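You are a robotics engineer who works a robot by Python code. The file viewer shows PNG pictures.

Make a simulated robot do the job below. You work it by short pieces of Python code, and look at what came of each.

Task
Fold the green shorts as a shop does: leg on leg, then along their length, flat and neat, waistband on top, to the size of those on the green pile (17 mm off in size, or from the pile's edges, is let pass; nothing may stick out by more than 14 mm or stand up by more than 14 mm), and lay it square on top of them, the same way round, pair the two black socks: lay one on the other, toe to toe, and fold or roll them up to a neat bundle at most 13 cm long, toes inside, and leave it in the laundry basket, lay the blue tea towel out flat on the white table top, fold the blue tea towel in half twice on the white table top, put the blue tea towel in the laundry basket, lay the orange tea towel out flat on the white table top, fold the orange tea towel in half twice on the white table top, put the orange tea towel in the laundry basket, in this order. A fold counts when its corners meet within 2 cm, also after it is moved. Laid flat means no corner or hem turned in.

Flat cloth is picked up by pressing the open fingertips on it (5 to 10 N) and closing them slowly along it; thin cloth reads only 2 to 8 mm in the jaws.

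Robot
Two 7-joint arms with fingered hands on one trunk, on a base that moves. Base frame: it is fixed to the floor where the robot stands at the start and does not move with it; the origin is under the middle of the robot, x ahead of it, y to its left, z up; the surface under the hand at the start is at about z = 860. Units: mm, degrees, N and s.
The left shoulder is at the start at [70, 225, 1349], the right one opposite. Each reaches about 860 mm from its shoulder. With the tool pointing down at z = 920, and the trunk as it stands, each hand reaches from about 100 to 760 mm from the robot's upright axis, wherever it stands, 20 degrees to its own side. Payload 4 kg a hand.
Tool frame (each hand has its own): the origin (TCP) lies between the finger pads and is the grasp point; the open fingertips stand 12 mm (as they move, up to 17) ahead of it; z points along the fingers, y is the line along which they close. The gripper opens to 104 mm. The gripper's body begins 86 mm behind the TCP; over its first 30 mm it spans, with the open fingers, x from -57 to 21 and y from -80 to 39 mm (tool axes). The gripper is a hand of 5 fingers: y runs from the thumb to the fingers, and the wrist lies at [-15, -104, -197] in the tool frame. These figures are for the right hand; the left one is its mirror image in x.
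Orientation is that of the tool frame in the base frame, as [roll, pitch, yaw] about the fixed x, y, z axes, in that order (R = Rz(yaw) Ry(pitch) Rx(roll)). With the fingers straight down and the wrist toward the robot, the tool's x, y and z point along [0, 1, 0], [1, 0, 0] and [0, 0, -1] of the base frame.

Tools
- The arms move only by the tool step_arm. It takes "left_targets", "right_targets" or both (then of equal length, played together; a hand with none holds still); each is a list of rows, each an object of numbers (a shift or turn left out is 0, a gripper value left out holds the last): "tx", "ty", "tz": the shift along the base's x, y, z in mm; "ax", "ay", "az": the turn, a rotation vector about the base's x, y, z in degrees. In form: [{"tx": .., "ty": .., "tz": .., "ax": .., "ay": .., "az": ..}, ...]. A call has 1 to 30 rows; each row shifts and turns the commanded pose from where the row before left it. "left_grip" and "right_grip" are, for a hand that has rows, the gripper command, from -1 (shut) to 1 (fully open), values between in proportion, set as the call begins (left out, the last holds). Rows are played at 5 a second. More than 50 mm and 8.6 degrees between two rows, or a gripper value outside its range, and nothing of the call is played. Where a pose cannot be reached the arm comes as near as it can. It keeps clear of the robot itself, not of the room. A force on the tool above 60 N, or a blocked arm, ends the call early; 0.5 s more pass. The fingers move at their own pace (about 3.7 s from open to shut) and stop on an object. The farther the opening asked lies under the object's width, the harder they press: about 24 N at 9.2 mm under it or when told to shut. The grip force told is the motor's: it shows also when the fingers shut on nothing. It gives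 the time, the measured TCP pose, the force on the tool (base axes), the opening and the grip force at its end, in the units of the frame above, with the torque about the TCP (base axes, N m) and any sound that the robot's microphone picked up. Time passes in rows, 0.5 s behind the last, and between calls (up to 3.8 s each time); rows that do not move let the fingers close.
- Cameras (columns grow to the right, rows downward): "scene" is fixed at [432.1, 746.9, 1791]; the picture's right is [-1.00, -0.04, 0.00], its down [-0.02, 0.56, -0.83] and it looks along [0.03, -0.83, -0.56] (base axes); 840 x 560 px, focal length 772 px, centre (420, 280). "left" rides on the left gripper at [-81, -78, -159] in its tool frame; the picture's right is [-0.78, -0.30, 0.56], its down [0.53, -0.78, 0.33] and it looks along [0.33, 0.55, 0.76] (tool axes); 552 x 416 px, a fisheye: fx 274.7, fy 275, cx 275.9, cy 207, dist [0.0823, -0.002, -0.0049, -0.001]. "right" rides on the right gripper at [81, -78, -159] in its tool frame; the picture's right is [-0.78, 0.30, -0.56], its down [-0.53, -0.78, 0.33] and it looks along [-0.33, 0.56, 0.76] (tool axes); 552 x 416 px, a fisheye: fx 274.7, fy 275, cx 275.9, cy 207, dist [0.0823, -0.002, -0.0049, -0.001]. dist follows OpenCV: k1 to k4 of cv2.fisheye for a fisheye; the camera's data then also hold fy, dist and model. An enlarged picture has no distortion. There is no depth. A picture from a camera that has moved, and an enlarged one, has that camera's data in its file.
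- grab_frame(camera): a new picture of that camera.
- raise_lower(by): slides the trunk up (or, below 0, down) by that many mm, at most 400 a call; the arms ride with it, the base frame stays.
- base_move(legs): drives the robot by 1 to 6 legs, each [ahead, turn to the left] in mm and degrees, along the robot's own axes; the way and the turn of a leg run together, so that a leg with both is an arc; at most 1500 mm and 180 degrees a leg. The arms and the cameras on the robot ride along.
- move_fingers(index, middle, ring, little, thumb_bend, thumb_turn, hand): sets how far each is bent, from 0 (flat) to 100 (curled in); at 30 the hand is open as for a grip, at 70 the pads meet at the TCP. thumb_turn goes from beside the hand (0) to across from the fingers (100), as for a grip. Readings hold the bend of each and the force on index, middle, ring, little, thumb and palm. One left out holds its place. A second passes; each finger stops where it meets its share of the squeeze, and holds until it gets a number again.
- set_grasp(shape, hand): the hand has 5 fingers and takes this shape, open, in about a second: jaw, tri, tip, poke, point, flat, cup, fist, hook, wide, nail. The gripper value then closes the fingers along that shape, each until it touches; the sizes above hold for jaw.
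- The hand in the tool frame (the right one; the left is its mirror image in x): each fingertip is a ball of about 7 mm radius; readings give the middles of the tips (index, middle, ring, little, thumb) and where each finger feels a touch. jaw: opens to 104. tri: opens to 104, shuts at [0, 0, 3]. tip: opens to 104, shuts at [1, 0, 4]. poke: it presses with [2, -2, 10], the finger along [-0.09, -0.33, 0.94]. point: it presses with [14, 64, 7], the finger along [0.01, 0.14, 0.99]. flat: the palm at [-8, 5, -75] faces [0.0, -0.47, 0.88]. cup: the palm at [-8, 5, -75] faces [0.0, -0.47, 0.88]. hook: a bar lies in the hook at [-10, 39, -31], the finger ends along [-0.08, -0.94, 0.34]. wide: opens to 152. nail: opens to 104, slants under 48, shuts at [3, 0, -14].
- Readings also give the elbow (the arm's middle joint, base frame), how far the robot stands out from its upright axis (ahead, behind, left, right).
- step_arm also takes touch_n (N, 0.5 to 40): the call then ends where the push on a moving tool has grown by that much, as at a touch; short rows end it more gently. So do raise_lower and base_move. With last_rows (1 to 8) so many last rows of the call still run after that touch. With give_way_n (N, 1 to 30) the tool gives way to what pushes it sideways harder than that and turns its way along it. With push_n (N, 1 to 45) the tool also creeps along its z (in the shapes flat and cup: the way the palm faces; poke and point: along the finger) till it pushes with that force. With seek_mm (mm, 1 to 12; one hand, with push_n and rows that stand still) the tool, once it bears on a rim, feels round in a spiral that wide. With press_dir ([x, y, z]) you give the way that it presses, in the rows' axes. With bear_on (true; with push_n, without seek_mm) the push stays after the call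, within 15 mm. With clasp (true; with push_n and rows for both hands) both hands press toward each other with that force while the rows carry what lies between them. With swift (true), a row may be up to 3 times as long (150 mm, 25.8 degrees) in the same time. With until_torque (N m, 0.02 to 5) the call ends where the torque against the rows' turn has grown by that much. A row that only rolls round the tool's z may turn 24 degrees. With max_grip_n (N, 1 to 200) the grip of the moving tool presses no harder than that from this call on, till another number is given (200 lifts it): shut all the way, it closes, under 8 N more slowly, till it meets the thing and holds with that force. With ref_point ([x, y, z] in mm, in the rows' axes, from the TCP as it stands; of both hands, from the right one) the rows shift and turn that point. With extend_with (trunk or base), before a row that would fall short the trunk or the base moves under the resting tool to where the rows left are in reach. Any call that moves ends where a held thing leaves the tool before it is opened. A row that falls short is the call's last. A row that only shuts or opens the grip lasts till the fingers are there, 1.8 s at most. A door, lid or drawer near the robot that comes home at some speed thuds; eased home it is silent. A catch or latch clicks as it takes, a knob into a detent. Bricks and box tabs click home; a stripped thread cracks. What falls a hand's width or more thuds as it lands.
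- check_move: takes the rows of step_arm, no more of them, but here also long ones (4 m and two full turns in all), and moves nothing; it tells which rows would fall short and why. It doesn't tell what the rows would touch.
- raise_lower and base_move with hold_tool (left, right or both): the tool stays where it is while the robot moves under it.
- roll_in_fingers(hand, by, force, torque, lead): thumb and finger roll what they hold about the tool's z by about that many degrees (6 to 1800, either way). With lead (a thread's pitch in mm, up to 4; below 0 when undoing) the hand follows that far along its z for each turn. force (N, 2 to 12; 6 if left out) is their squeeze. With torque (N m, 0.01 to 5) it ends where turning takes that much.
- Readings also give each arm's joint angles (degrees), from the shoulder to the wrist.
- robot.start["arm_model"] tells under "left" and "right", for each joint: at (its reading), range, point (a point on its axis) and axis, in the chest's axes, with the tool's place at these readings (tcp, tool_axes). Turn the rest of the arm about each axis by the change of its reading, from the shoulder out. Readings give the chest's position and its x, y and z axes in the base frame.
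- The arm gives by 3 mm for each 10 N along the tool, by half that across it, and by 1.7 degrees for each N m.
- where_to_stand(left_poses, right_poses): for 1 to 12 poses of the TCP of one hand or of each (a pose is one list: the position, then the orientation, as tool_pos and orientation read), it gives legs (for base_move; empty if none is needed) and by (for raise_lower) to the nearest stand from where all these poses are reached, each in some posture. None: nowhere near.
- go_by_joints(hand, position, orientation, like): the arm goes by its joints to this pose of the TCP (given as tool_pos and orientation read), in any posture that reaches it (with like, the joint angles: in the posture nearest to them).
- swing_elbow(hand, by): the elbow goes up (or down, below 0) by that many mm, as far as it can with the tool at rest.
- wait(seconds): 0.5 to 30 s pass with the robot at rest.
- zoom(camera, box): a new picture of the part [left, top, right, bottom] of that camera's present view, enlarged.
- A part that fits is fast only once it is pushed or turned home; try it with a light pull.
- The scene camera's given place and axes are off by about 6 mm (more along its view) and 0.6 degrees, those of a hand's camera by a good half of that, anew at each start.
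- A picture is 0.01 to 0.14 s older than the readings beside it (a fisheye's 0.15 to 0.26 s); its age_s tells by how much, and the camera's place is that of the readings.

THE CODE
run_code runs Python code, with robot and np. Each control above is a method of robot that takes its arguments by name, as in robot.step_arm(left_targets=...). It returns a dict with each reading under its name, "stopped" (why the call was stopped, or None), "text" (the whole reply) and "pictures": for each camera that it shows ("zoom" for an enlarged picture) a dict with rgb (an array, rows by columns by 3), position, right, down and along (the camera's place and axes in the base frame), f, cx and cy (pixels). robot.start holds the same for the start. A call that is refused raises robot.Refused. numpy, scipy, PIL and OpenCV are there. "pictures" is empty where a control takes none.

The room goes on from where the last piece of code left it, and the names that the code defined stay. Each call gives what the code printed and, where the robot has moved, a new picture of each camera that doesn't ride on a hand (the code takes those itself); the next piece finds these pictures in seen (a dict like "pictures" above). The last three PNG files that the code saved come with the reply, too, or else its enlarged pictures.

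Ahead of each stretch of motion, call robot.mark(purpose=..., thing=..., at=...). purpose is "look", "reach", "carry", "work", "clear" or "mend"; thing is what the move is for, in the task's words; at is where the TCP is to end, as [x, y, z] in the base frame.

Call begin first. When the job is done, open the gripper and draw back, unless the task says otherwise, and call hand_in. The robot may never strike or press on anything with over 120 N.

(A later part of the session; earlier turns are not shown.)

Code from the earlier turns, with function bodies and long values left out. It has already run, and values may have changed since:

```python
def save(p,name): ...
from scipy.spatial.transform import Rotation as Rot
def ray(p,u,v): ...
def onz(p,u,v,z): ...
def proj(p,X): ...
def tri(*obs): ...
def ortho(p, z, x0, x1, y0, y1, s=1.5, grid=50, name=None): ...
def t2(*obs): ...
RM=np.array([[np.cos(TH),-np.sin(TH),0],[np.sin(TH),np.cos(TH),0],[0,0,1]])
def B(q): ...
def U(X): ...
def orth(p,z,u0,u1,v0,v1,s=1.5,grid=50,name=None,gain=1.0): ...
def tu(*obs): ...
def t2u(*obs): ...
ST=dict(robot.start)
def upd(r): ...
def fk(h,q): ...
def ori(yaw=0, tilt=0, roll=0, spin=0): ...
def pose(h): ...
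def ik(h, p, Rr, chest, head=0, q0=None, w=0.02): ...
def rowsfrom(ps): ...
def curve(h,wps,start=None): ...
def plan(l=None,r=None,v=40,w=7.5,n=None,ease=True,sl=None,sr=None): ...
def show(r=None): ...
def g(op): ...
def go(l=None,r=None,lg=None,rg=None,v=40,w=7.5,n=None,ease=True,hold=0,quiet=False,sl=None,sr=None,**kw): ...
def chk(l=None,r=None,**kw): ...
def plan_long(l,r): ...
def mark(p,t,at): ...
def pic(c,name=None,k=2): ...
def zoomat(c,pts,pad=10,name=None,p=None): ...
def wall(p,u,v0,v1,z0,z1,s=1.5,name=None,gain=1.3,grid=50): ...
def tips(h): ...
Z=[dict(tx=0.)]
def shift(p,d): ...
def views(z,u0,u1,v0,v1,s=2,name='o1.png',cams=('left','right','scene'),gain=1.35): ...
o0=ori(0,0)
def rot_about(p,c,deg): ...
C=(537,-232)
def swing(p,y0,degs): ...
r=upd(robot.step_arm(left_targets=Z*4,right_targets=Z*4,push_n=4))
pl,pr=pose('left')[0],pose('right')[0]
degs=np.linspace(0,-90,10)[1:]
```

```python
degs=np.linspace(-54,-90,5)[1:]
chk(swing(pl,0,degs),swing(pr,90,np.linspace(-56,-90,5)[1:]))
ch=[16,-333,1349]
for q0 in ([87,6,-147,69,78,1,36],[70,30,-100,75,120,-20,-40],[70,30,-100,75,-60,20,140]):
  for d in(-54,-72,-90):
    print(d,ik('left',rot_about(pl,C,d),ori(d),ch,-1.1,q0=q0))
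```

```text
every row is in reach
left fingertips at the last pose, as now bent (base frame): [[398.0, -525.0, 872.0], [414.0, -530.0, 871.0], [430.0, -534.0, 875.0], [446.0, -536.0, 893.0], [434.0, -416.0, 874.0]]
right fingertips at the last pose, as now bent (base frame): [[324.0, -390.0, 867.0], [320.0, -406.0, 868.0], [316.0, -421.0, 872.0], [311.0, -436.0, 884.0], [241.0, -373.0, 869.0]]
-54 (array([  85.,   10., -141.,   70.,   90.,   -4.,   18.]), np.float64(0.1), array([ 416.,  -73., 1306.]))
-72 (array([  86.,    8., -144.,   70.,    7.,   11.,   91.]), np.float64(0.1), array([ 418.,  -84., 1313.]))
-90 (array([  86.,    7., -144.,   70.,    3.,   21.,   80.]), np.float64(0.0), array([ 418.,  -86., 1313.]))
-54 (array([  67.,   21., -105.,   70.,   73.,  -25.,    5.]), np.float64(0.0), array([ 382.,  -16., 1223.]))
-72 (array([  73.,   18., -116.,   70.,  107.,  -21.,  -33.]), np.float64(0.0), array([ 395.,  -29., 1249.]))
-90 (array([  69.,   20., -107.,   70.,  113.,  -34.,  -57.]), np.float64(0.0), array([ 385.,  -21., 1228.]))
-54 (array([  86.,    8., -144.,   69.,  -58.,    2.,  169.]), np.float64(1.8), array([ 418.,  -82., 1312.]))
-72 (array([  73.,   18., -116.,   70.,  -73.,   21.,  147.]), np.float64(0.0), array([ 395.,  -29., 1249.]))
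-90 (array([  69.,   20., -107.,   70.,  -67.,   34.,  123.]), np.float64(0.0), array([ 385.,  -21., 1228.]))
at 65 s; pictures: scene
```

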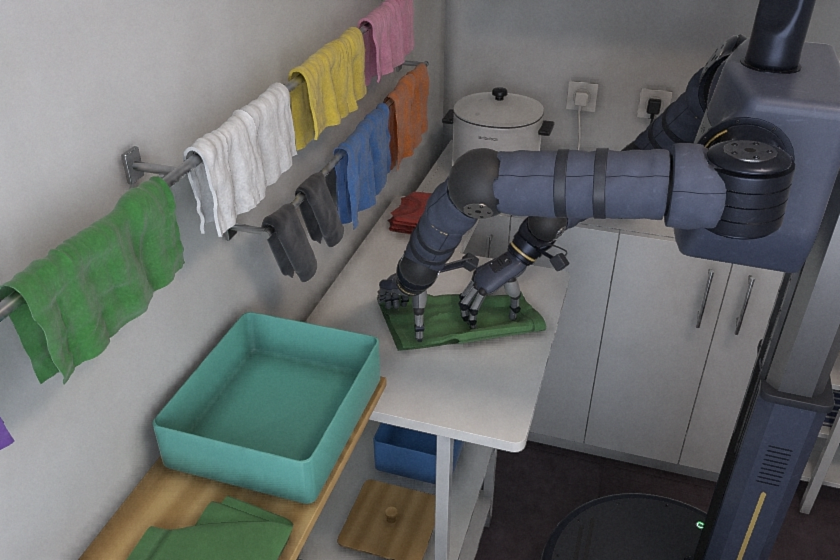

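```python
r=upd(robot.swing_elbow(hand='left',by=-75)); show(r)
pl2=pl.copy();pl2[2]=pose('left')[0][2]; pr2=pr.copy(); pr2[2]=pose('right')[0][2]
degs=np.linspace(-55,-88,5)[1:]
r=go(swing(pl2,0,degs),swing(pr2,90,degs),w=5,push_n=4)
print(r['text'][:200])
views(870,260,620,-480,-180,s=2)
zz=zoomat('scene',[[280,-170,862],[620,-170,862],[620,-500,900],[280,-500,862]],name='zs.png')
```

```text
left pos [ 597.2 -325.6  874.7] y [ 0.59 -0.81  0.01] z [ 0.01 -0.   -1.  ] F [ 1.1 -0.6  3.7] open 98.6 grip 0.0 ff [0.0, 0.1, 0.1, 0.0, 0.0, 0.1] q [87, 6, -147, 69, 78, 1, 36] elb [ 416.  -91. 1316.]
right pos [ 441.2 -375.5  875.1] y [0.83 0.56 0.  ] z [ 0.  0. -1.] F [3.3 0.2 4.3] open 68.6 grip 0.1 ff [0.0, 0.1, 0.1, 0.0, 0.0, 0.0] q [27, 31, -67, 107, 16, -57, 35] elb [ 214. -718. 1093.]
t 65.4 base [  16. -333.] -1.1 chest z 1348.9
left pos [ 533.6 -342.5  874.6] y [ 0.04 -1.   -0.  ] z [-0.  0. -1.] F [ 2.5 -1.   5. ] open 95.2 grip 0.0 ff [0.0, 0.0, 0.1, 0.1, 0.0, 0.0] q [87, 5, -148, 69, 13, 20, 75] elb [ 416.  -96. 1317.]
right pos [ 377.5 -301.1  875. ] y [ 1.    0.03 -0.01] z [-0.01 -0.   -1.  ] F [ 0.2 -0.6  2.5] open 68.5 grip 0.1 ff [0.0, 0.0, 0.1, 0.0, 0.0, 0.0] q [12, 10, -66, 106, -18, -86, 64] elb [ 154. -602. 1029.]
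t 67.8 base [  16. -333.] -1.1 chest z 1348.1
time: 67.8
left_tool_pos: [422.7, -472.6, 874.6]
left_orientation: [-179.8, 0.0, -13.1]
left_ft_force: [2.1, -1.6, 5.0]
left_wrist_torque: [0.13, 0.07, 0.02]
left_opening: 95.2
left_grasp_force: 0.0
l
at 68 s; pictures: scene, o1.png, zs.png
```

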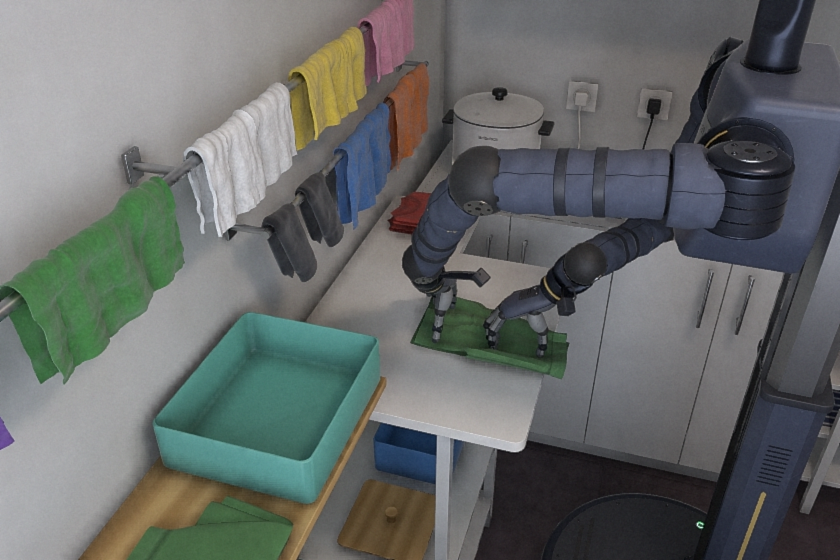

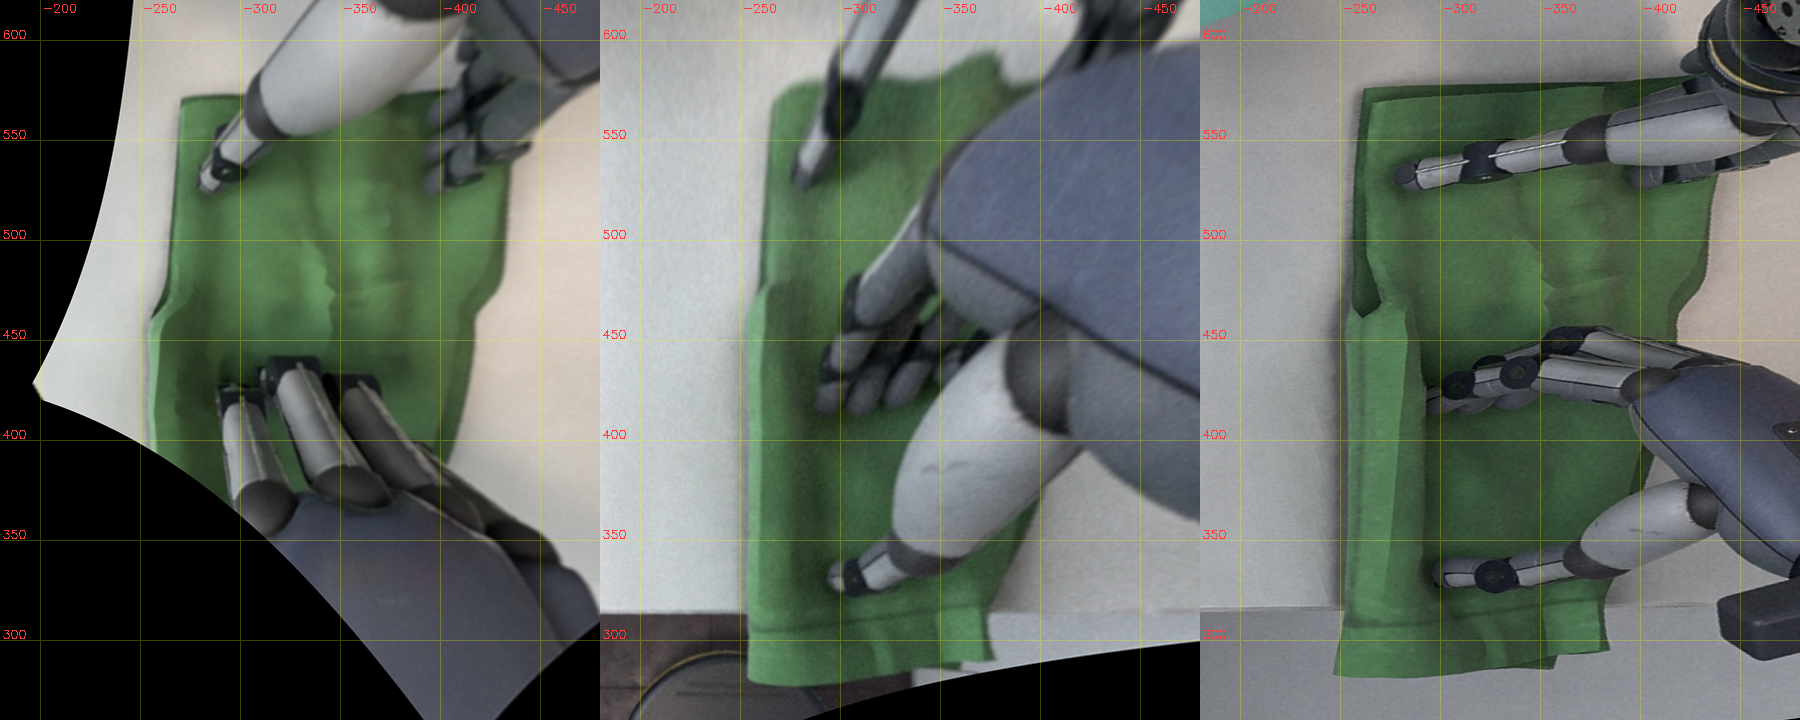

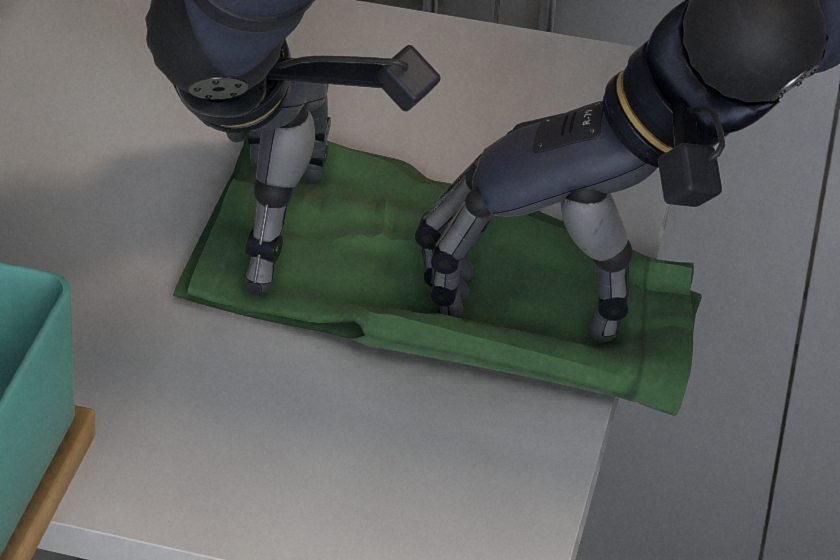

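```python
oG=ori(8,50)
lw=[([533,-342,915],ori(-88)),([480,-200,1020],ori(-45)),([430,-60,1080],ori(0))]
rw=[([372,-301,912],ori(2,3)),([290,-312,915],ori(6,30)),([262,-325,880],oG)]
chk(lw+[[430,-60,1080]]*3,rw+[[310,-318,870],([300,-318,1035],ori(3,0)),([490,-318,900],ori(0,-35))])
mark('reach','green shorts',[262,-325,880])
go(lw,rw,rg=g(56),lg=g(56))
views(870,260,620,-480,-180,s=2)
zz=zoomat('scene',[[230,-170,862],[620,-170,862],[620,-500,900],[230,-500,862]],name='zs.png')
pic('right','r.png');print(tips('right'))
```

```text
left hand would fall short: row 3, 4, 5, 6 (row 3: joint 5, 7 at its end (1 is at the shoulder); short by 23.0 mm and 7.0 degrees; another posture of the arm reaches the last pose; with extend_with the robot looks for a place from which the rows are in reach)
right hand would fall short: row 5, 6 (row 5: the arm would meet the robot's body; short by 61.0 mm and 19.0 degrees; another posture of the arm reaches the last pose; with extend_with the robot looks for a place from which the rows are in reach)
left fingertips at the last pose, as now bent (base frame): [[450.0, -194.0, 1076.0], [456.0, -178.0, 1075.0], [460.0, -162.0, 1079.0], [463.0, -146.0, 1097.0], [342.0, -157.0, 1077.0]]
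right fingertips at the last pose, as now bent (base frame): [[419.0, -440.0, 871.0], [415.0, -456.0, 871.0], [413.0, -472.0, 874.0], [415.0, -488.0, 884.0], [350.0, -427.0, 921.0]]
left pos [ 436.9  -78.9 1073.4] y [ 0.99 -0.13  0.  ] z [ 0. -0. -1.] F [ 0.8 -0.8 -0.3] open 55.8 grip 0.2 ff [0.0, 0.0, 0.0, 0.0, 0.0, 0.1] q [7, 6, 13, 138, -164, 109, 172] elb [ 145.  -72. 1025.]
right pos [ 261.4 -323.1  882.8] y [0.66 0.09 0.75] z [ 0.74  0.11 -0.66] F [0.9 2.1 0.5] open 55.5 grip 0.0 ff [0.0, 0.0, 0.0, 0.0, 0.0, 0.1] q [0, 22, -96, 96, -88, -86, 105] elb [  77. -663. 1035.]
t 73.8 base [  16. -333.] -1.1 chest z 1348.8
[[ 286.6 -313.5  906.5]
 [ 289.3 -329.7  906. ]
 [ 288.5 -346.3  908.9]
 [ 283.1 -362.3  917.8]
 [ 239.6 -326.1  853.7]]
at 74 s; pictures: scene, o1.png, zs.png, r.png
```

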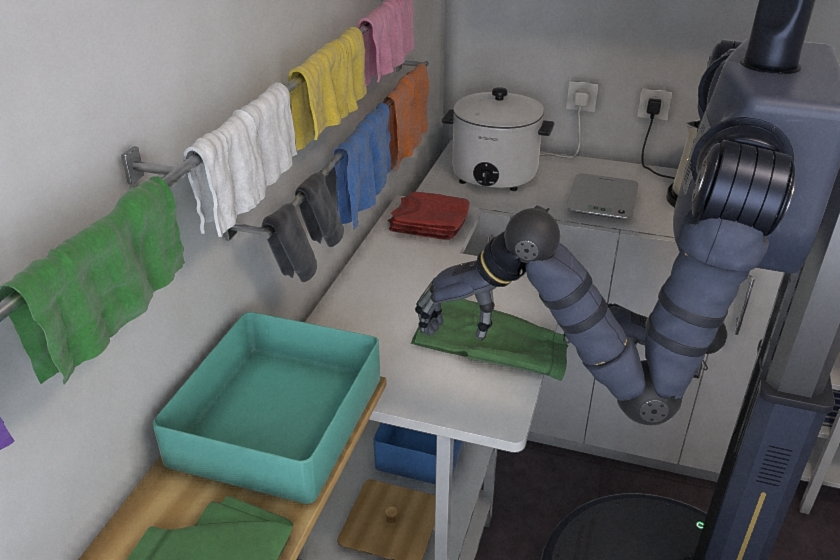

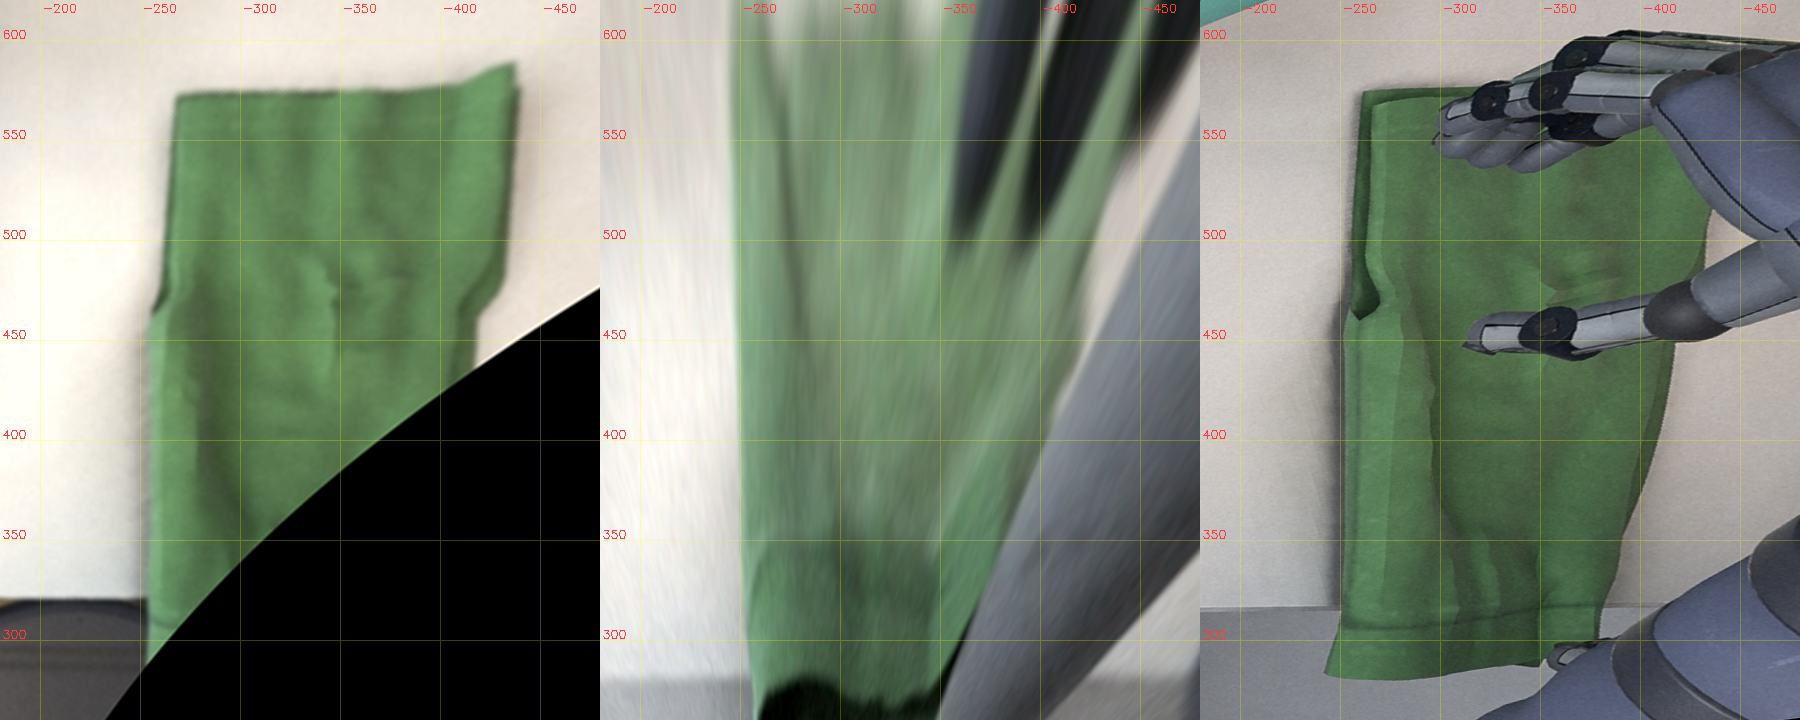

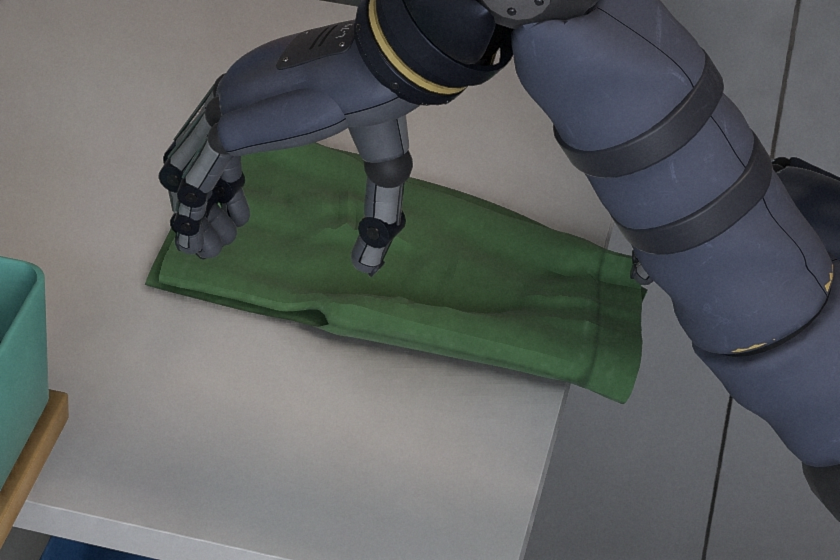

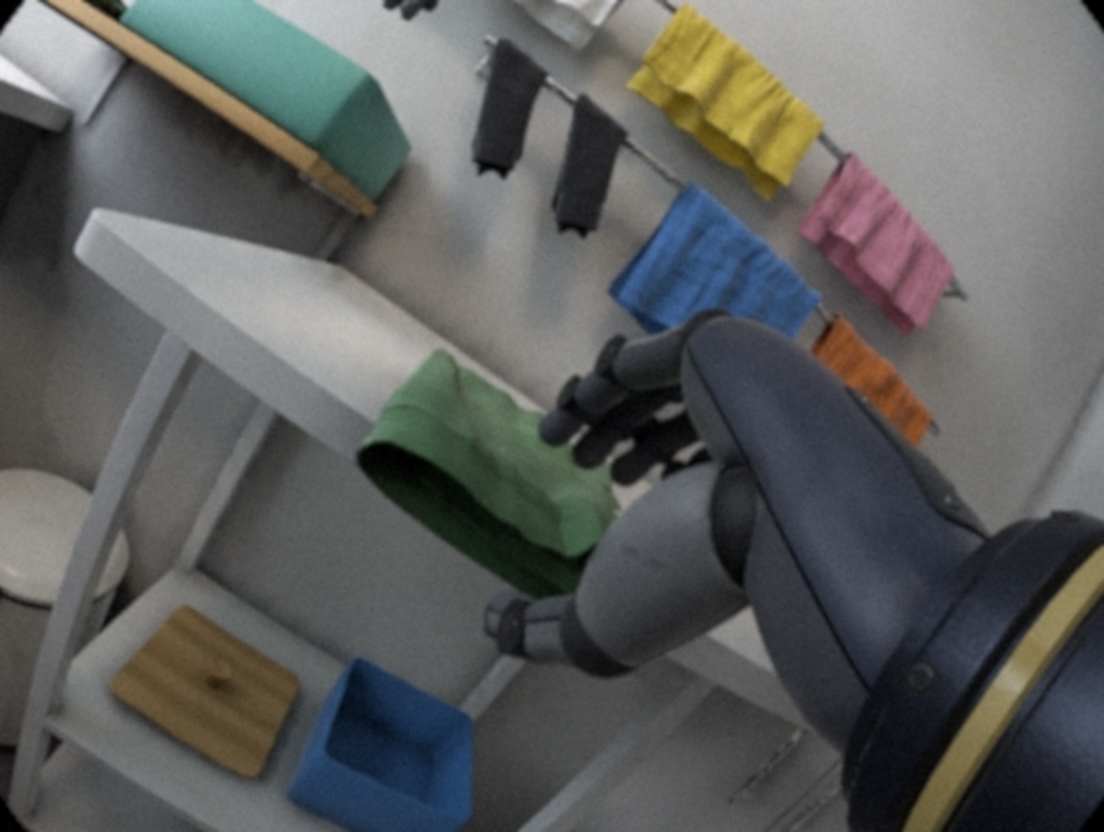

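```python
zb=zoomat('right',[[275,-240,840],[275,-390,840],[330,-390,900],[330,-240,900]],name='r.png')
za=zoomat('scene',[[280,-240,850],[400,-240,862],[400,-400,900],[280,-400,900]],name='zs.png')
for apex in ([330,-318,1030],[360,-318,1025]):
  for t in (25,10):
    print(apex,t); chk(None,[([310,-318,870],oG),([315,-318,950],ori(6,38)),(apex,ori(4,t)),([420,-318,985],ori(0,-10)),([495,-318,900],ori(0,-35))])
```

```text
[330, -318, 1030] 25
right hand would fall short: row 5, 6, 7, 8, 9, 10, 11, 12, 13 (row 5: the arm would meet the robot's body; short by 9.0 mm and 1.0 degrees; another posture of the arm reaches the last pose; with extend_with the robot looks for a place from which the rows are in reach)
right fingertips at the last pose, as now bent (base frame): [[419.0, -441.0, 876.0], [415.0, -457.0, 877.0], [413.0, -473.0, 880.0], [417.0, -490.0, 889.0], [362.0, -431.0, 918.0]]
[330, -318, 1030] 10
right hand would fall short: row 6, 7, 8, 9, 10 (row 6: the arm would meet the robot's body; short by 14.0 mm and 4.0 degrees; another posture of the arm reaches the last pose; with extend_with the robot looks for a place from which the rows are in reach)
right fingertips at the last pose, as now bent (base frame): [[419.0, -441.0, 876.0], [415.0, -457.0, 876.0], [413.0, -473.0, 880.0], [417.0, -490.0, 888.0], [362.0, -431.0, 918.0]]
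[360, -318, 1025] 25
right hand would fall short: row 5, 6, 7, 8, 9, 10, 11 (row 5: the arm would meet the robot's body; short by 4.0 mm and 1.0 degrees; another posture of the arm reaches the last pose; with extend_with the robot looks for a place from which the rows are in reach)
right fingertips at the last pose, as now bent (base frame): [[419.0, -441.0, 877.0], [415.0, -457.0, 877.0], [413.0, -473.0, 880.0], [417.0, -490.0, 889.0], [362.0, -431.0, 918.0]]
[360, -318, 1025] 10
right hand would fall short: row 6, 7, 8, 9 (row 6: the arm would meet the robot's body; short by 13.0 mm and 4.0 degrees; another posture of the arm reaches the last pose; with extend_with the robot looks for a place from which the rows are in reach)
right fingertips at the last pose, as now bent (base frame): [[419.0, -441.0, 876.0], [415.0, -457.0, 877.0], [413.0, -473.0, 880.0], [417.0, -490.0, 889.0], [362.0, -431.0, 918.0]]
at 74 s; pictures: scene, r.png, zs.png
```

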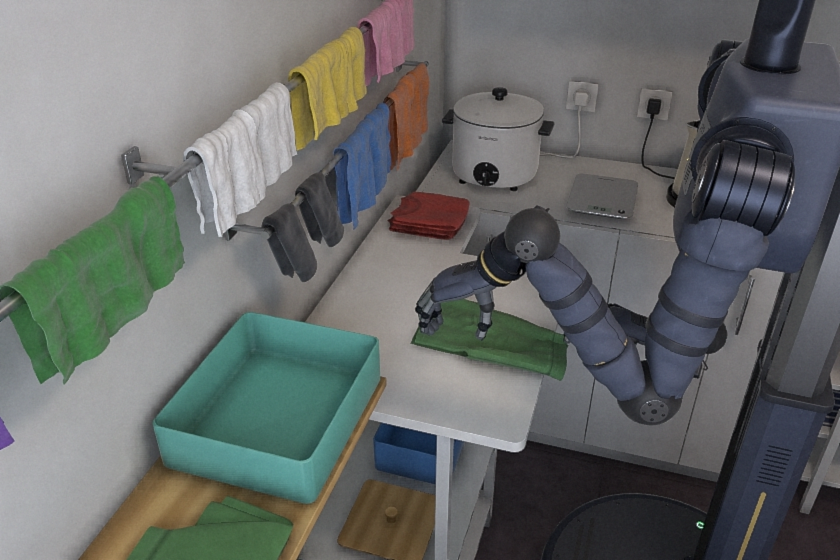

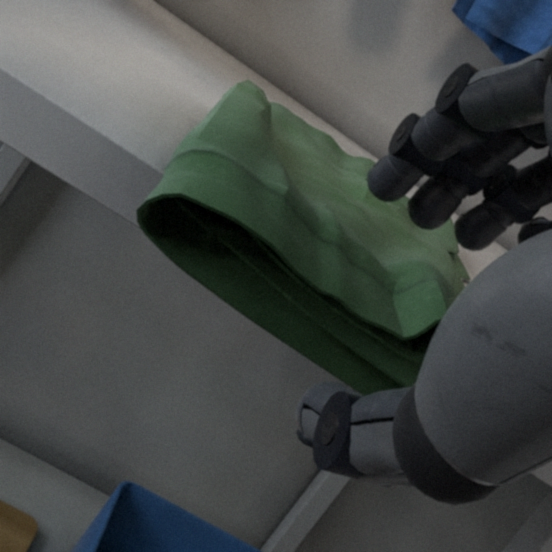

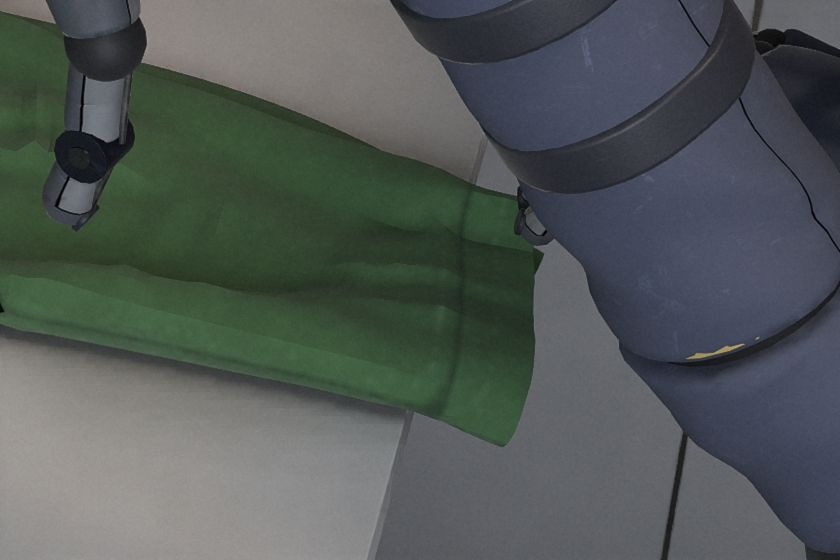

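```python
mark('reach','green shorts',[262,-325,880])
r=upd(robot.base_move(legs=[[-85,0]],hold_tool='both')); show(r)
chk(None,[([310,-318,870],oG),([315,-318,950],ori(6,38)),([330,-318,1030],ori(4,20)),([420,-318,985],ori(0,-8)),([495,-318,900],ori(0,-28))])
```

```text
left pos [ 436.6  -78.1 1073.4] y [ 0.99 -0.13  0.  ] z [ 0.   -0.01 -1.  ] F [ 0.2 -0.5  0.6] open 55.8 grip 0.0 ff [0.0, 0.0, 0.0, 0.0, 0.1, 0.1] q [9, 6, 12, 135, -164, 108, 172] elb [ 141.  -71. 1028.]
right pos [ 261.9 -323.4  882.7] y [0.66 0.09 0.75] z [ 0.74  0.11 -0.66] F [0.4 0.8 1.7] open 55.5 grip 0.0 ff [0.0, 0.1, 0.0, 0.0, 0.0, 0.1] q [2, 22, -95, 97, -87, -84, 105] elb [  67. -663. 1035.]
t 75.2 base [  -7. -332.] -1.1 chest z 1348.7
right hand would fall short: row 6, 7, 8 (row 6: the arm would meet the robot's body; short by 25.0 mm and 6.0 degrees; another posture of the arm reaches the last pose; with extend_with the robot looks for a place from which the rows are in reach)
right fingertips at the last pose, as now bent (base frame): [[422.0, -441.0, 880.0], [417.0, -457.0, 880.0], [415.0, -473.0, 883.0], [418.0, -490.0, 893.0], [360.0, -430.0, 914.0]]
at 75 s; pictures: scene
```

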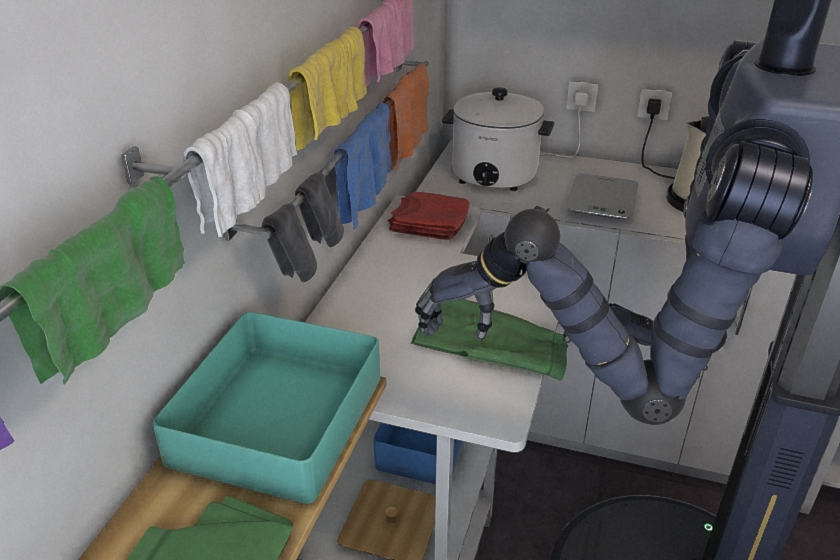

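```python
print(r['text'][:300])
def chest():
    x,y,hd=ST['robot x, y, heading']; return U(ST['chest position']),hd+15.5
ch,hd=chest()
tgt=[400,-90,1100]; ot=ori(-15)
q1,e,el=ik('left',tgt,ot,ch,hd,q0=[70,40,-100,120,25,-75,95]); print(q1,e,el)
q0=np.array(ST['left_joint angles'])
for s in np.linspace(0,1,9):
    a,b,pts=fk('left',q0+(q1-q0)*s); print((a+ch).round(),b[:,2].round(2),(pts[3]+ch).round())
```

```text
time: 75.2
left_tool_pos: [399.9, -191.9, 1073.4]
left_orientation: [179.8, 0.3, 67.1]
left_ft_force: [0.1, -0.5, 0.6]
left_wrist_torque: [0.01, -0.19, 0.19]
left_opening: 55.8
left_grasp_force: 0.0
left_shape: jaw
left_bend: [48.0, 48.0, 49.0, 48.0, 49.0, 100.0]
left_finger forces: [0.0, 0.0, 0.0, 
[ 84.  81. -96. 141.  50. -59.  57.] 3.2 [ 143.  213. 1339.]
[ 432.  -69. 1073.] [ 0.   -0.01 -1.  ] [ 135.  -68. 1028.]
[ 483. -192. 1182.] [ 0.47 -0.14 -0.87] [ 184.  -20. 1053.]
[ 430. -305. 1264.] [ 0.56 -0.51 -0.65] [ 222.   27. 1091.]
[ 347. -360. 1317.] [ 0.36 -0.8  -0.48] [ 246.   70. 1138.]
[ 311. -370. 1356.] [ 0.2  -0.92 -0.35] [ 254.  111. 1189.]
[ 351. -359. 1365.] [ 0.26 -0.91 -0.32] [ 245.  146. 1239.]
[ 429. -311. 1312.] [ 0.44 -0.74 -0.51] [ 221.  176. 1284.]
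[ 467. -208. 1206.] [ 0.41 -0.37 -0.83] [ 182.  200. 1319.]
[ 399.  -86. 1103.] [-0.   -0.02 -1.  ] [ 134.  216. 1339.]
at 75 s; pictures: none, as the robot has not moved
```

```python
def eul(Rr): return [float(x) for x in Rot.from_matrix(RM@Rr).as_euler('xyz',degrees=True)]
def gj(h,p,o,like):
    r=upd(robot.go_by_joints(hand=h,position=[float(x) for x in B(p)],orientation=eul(o),like=[float(x) for x in like])); show(r); return r
tgt=[500,-50,1090]; ot=ori(0)
q1,e,el=ik('left',tgt,ot,ch,hd,q0=[60,50,-80,120,25,-75,70]); print(q1,e,el)
mark('mend','left arm posture',tgt)
gj('left',tgt,ot,q1)
mark('reach','green shorts',[262,-325,880])
r=upd(robot.base_move(legs=[[-70,0]],hold_tool='right')); show(r)
chk(None,[([310,-318,870],oG),([315,-318,950],ori(6,38)),([330,-318,1030],ori(4,20)),([420,-318,985],ori(0,-8)),([495,-318,900],ori(0,-28))])
```

```text
[ 65.  71. -73. 123.  48. -66.  59.] 0.0 [ 188.  196. 1301.]
left pos [ 500.3  -50.1 1089.9] y [1. 0. 0.] z [ 0. -0. -1.] F [ 1.9 -1.6  1.1] open 55.8 grip 0.1 ff [0.0, 0.0, 0.0, 0.0, 0.1, 0.1] q [64, 72, -72, 123, 48, -66, 59] elb [ 188.  195. 1300.]
right pos [ 262.2 -323.3  882.5] y [0.66 0.09 0.75] z [ 0.74  0.11 -0.66] F [0.4 2.  1.6] open 55.5 grip 0.0 ff [0.0, 0.0, 0.0, 0.1, 0.1, 0.0] q [2, 22, -95, 97, -87, -84, 105] elb [  67. -663. 1035.]
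t 81.5 base [  -7. -332.] -1.1 chest z 1348.5
left pos [ 431.5  -48.4 1089.5] y [1. 0. 0.] z [ 0. -0. -1.] F [ 0.9 -0.6  2.1] open 55.8 grip 0.0 ff [0.0, 0.0, 0.1, 0.1, 0.0, 0.0] q [64, 72, -72, 123, 48, -66, 59] elb [ 117.  198. 1300.]
right pos [ 263.8 -323.3  882.4] y [0.66 0.09 0.75] z [ 0.74  0.11 -0.66] F [0.5 1.6 1.7] open 55.5 grip 0.2 ff [0.0, 0.1, 0.0, 0.1, 0.1, 0.0] q [8, 22, -90, 96, -81, -78, 105] elb [  30. -662. 1037.]
t 83.7 base [ -76. -328.] -0.9 chest z 1348.5
every row is in reach
right fingertips at the last pose, as now bent (base frame): [[421.0, -441.0, 880.0], [416.0, -457.0, 880.0], [414.0, -473.0, 884.0], [417.0, -489.0, 894.0], [359.0, -430.0, 915.0]]
at 84 s; pictures: scene
```

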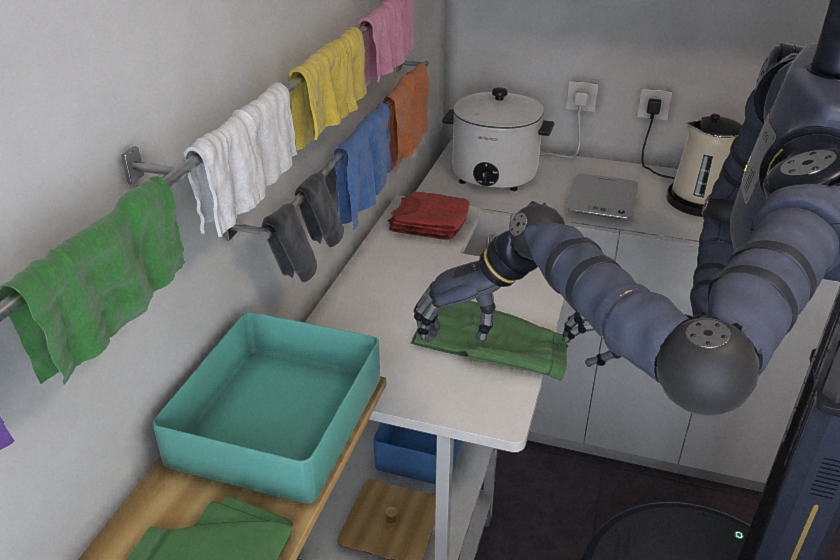

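```python
mark('reach','green shorts',[308,-320,869])
go(None,[[285,-322,871],[308,-320,869]],v=15,quiet=True)
r=upd(robot.step_arm(right_targets=Z*10,right_grip=-1,max_grip_n=18)); show(r)
print(tips('right'))
zb=zoomat('right',[[275,-240,840],[275,-390,840],[330,-390,900],[330,-240,900]],name='r.png')
za=zoomat('scene',[[280,-240,850],[400,-240,862],[400,-400,900],[280,-400,900]],name='zs.png')
```

```text
left pos [ 430.6  -48.5 1090.1] y [1.   0.   0.01] z [ 0.01 -0.   -1.  ] F [ 0.2 -0.7  1.6] open 55.8 grip 0.0 ff [0.0, 0.0, 0.0, 0.0, 0.1, 0.0] q [64, 72, -72, 123, 48, -66, 59] elb [ 117.  198. 1300.]
right pos [ 307.7 -320.1  871.6] y [0.65 0.09 0.75] z [ 0.74  0.11 -0.66] F [-0.   0.4  6.3] open 0.0 grip 18.2 ff [0.0, 0.1, 0.0, 0.0, 0.0, 0.0] q [11, 20, -87, 91, -78, -73, 108] elb [  50. -651. 1037.]
t 89.6 base [ -76. -328.] -0.9 chest z 1348.5
[[ 314.5 -312.7  872.8]
 [ 316.7 -330.6  872.1]
 [ 311.4 -347.1  870.8]
 [ 306.6 -362.4  881.5]
 [ 302.2 -321.2  861.2]]
at 90 s; pictures: scene, r.png, zs.png
```

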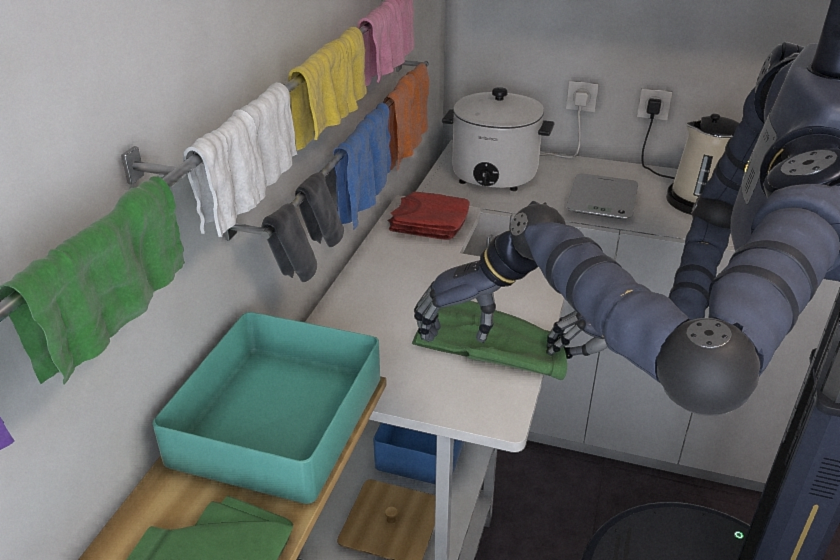

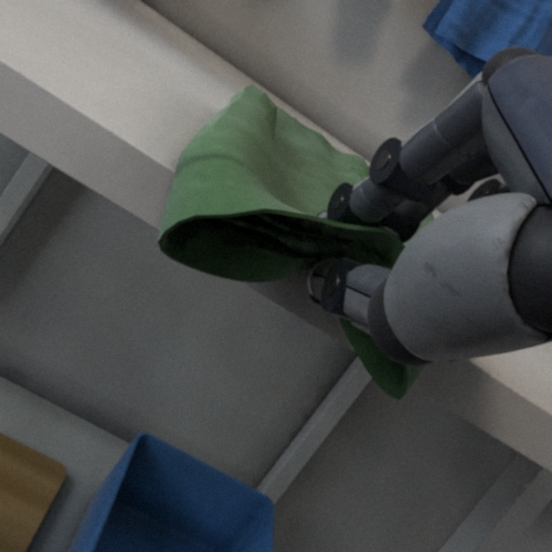

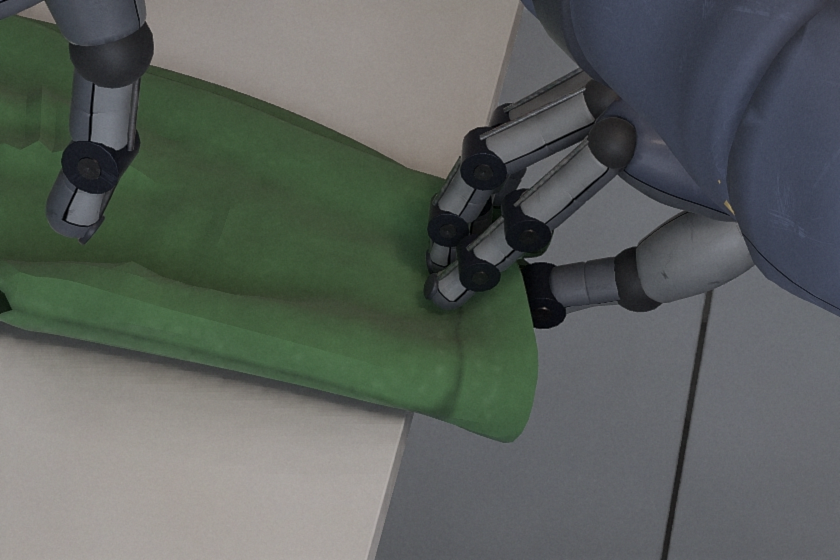

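```python
wp=[([306,-320,950],ori(6,38)),([308,-320,1025],ori(5,22))]
res=chk(None,wp)
if 'every row' in res['text']:
    mark('work','green shorts',[308,-320,1025])
    go(None,wp,v=18)
    views(868,260,620,-480,-180,s=2)
    zz=zoomat('scene',[[230,-170,862],[560,-170,862],[560,-500,900],[230,-400,1050]],name='zs.png')
    pic('right','r.png')
```

```text
every row is in reach
right fingertips at the last pose, as now bent (base frame): [[220.0, -385.0, 1020.0], [216.0, -403.0, 1020.0], [206.0, -417.0, 1023.0], [201.0, -432.0, 1035.0], [202.0, -389.0, 1016.0]]
left pos [ 431.2  -48.3 1089.6] y [1. 0. 0.] z [ 0. -0. -1.] F [ 1.  -0.6  1.9] open 55.8 grip 0.0 ff [0.0, 0.0, 0.0, 0.0, 0.0, 0.0] q [64, 72, -72, 123, 48, -66, 59] elb [ 118.  197. 1300.]
right pos [ 308.1 -319.6 1022.6] y [0.93 0.09 0.37] z [ 0.36  0.03 -0.93] F [ 0.2  1.8 -0.1] open 0.0 grip 18.3 ff [0.1, 0.1, 0.0, 0.1, 0.1, 0.0] q [16, 15, -71, 129, -32, -93, 59] elb [  86. -629. 1040.]
t 92.0 base [ -76. -328.] -0.9 chest z 1348.6
at 92 s; pictures: scene, o1.png, zs.png, r.png
```

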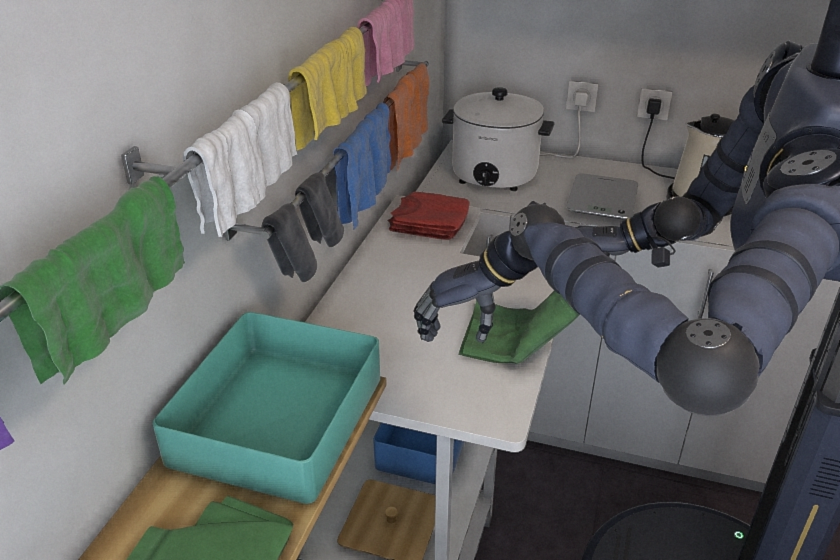

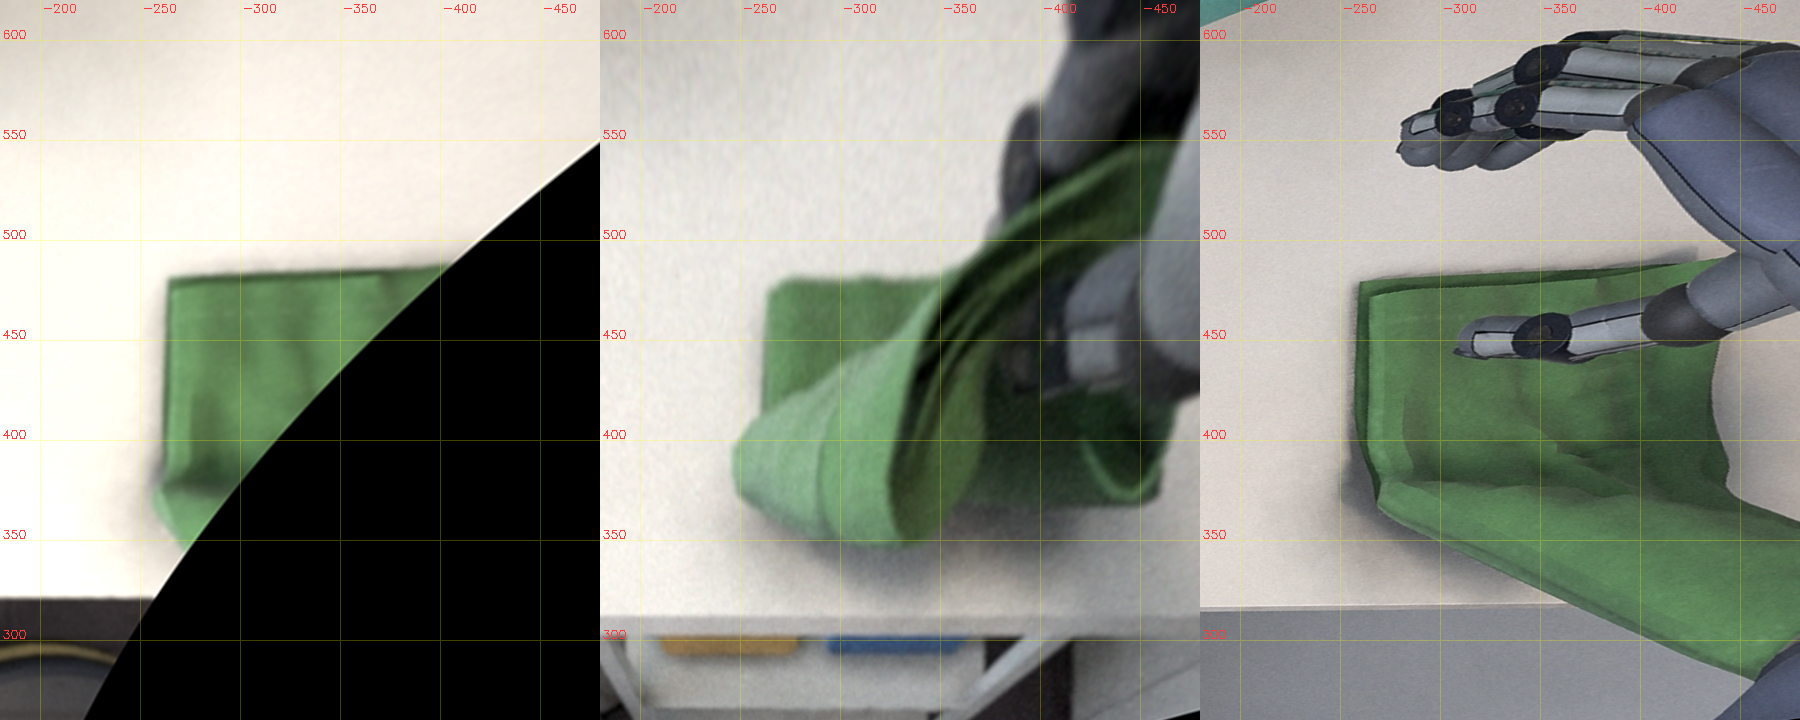

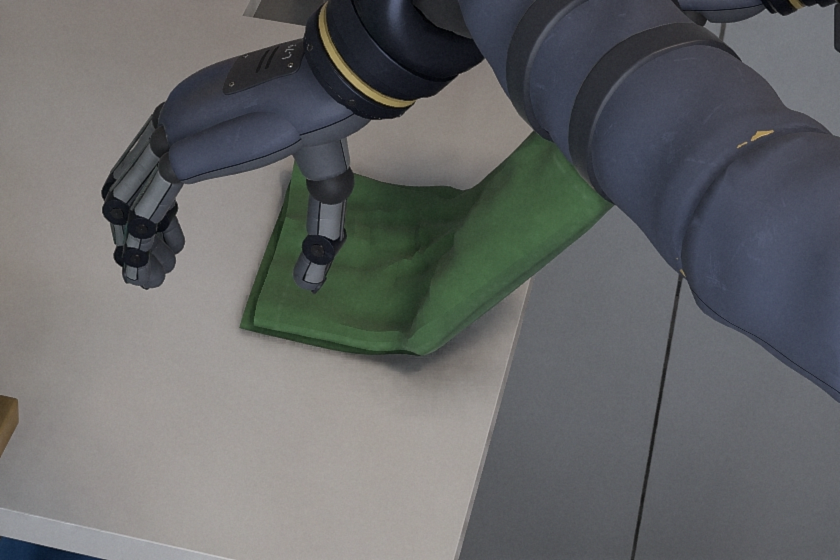

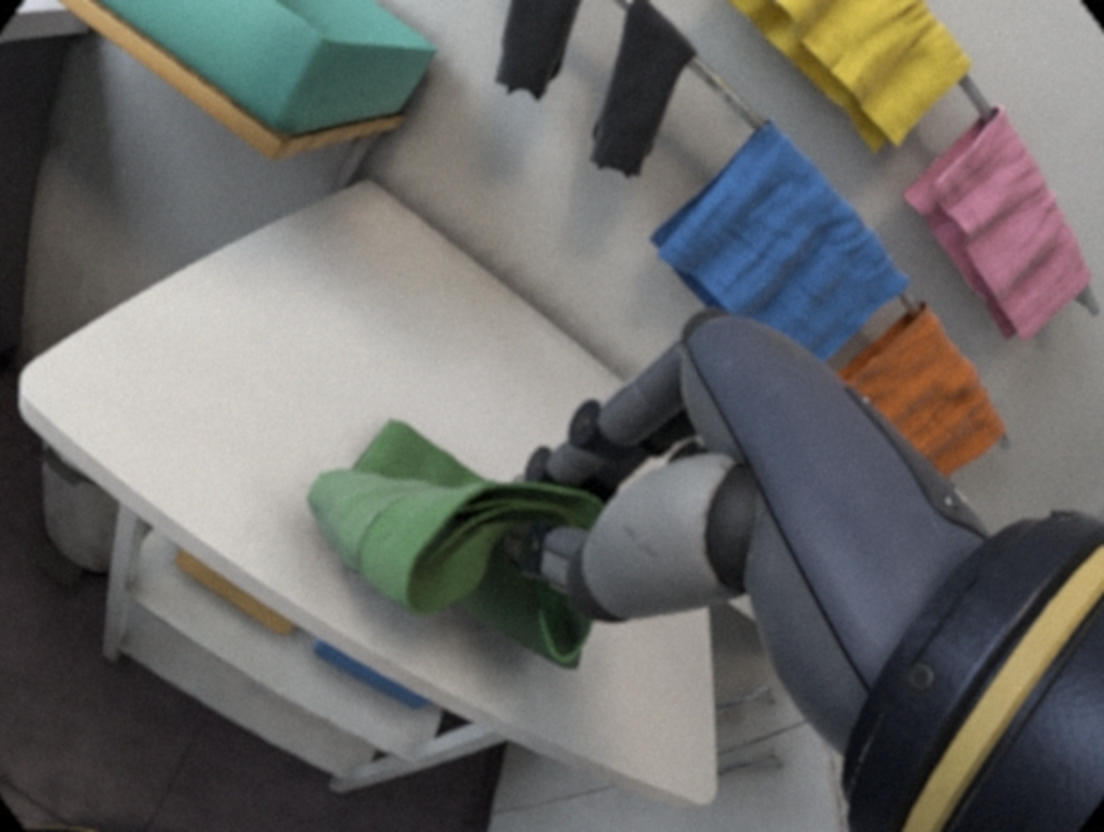

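```python
wp=[([365,-320,1029],ori(4,8)),([432,-319,1013],ori(3,-8)),([487,-318,962],ori(2,-22)),([515,-318,903],ori(2,-30))]
res=chk(None,wp)
if 'every row' in res['text']:
    mark('work','green shorts',[515,-318,903])
    go(None,wp,v=20)
    views(880,300,620,-480,-180,s=2)
    zz=zoomat('scene',[[320,-200,862],[600,-200,862],[600,-480,900],[320,-480,950]],name='zs.png')
    pic('right','r.png')
```

```text
every row is in reach
right fingertips at the last pose, as now bent (base frame): [[415.0, -437.0, 896.0], [410.0, -456.0, 896.0], [404.0, -471.0, 903.0], [408.0, -487.0, 913.0], [400.0, -442.0, 906.0]]
left pos [ 431.   -48.4 1089.8] y [1. 0. 0.] z [ 0. -0. -1.] F [ 0.9 -0.8  0.5] open 55.8 grip 0.1 ff [0.0, 0.1, 0.0, 0.0, 0.1, 0.0] q [64, 72, -72, 123, 48, -66, 59] elb [ 118.  197. 1300.]
right pos [ 515.1 -318.   903.1] y [ 0.87  0.03 -0.5 ] z [-0.5  -0.02 -0.87] F [ 0.   1.4 -1.2] open 0.0 grip 17.9 ff [0.1, 0.0, 0.0, 0.0, 0.0, 0.0] q [57, -8, -58, 37, 39, -77, 36] elb [ 270. -503. 1182.]
t 95.7 base [ -76. -328.] -0.9 chest z 1348.6
at 96 s; pictures: scene, o1.png, zs.png, r.png
```

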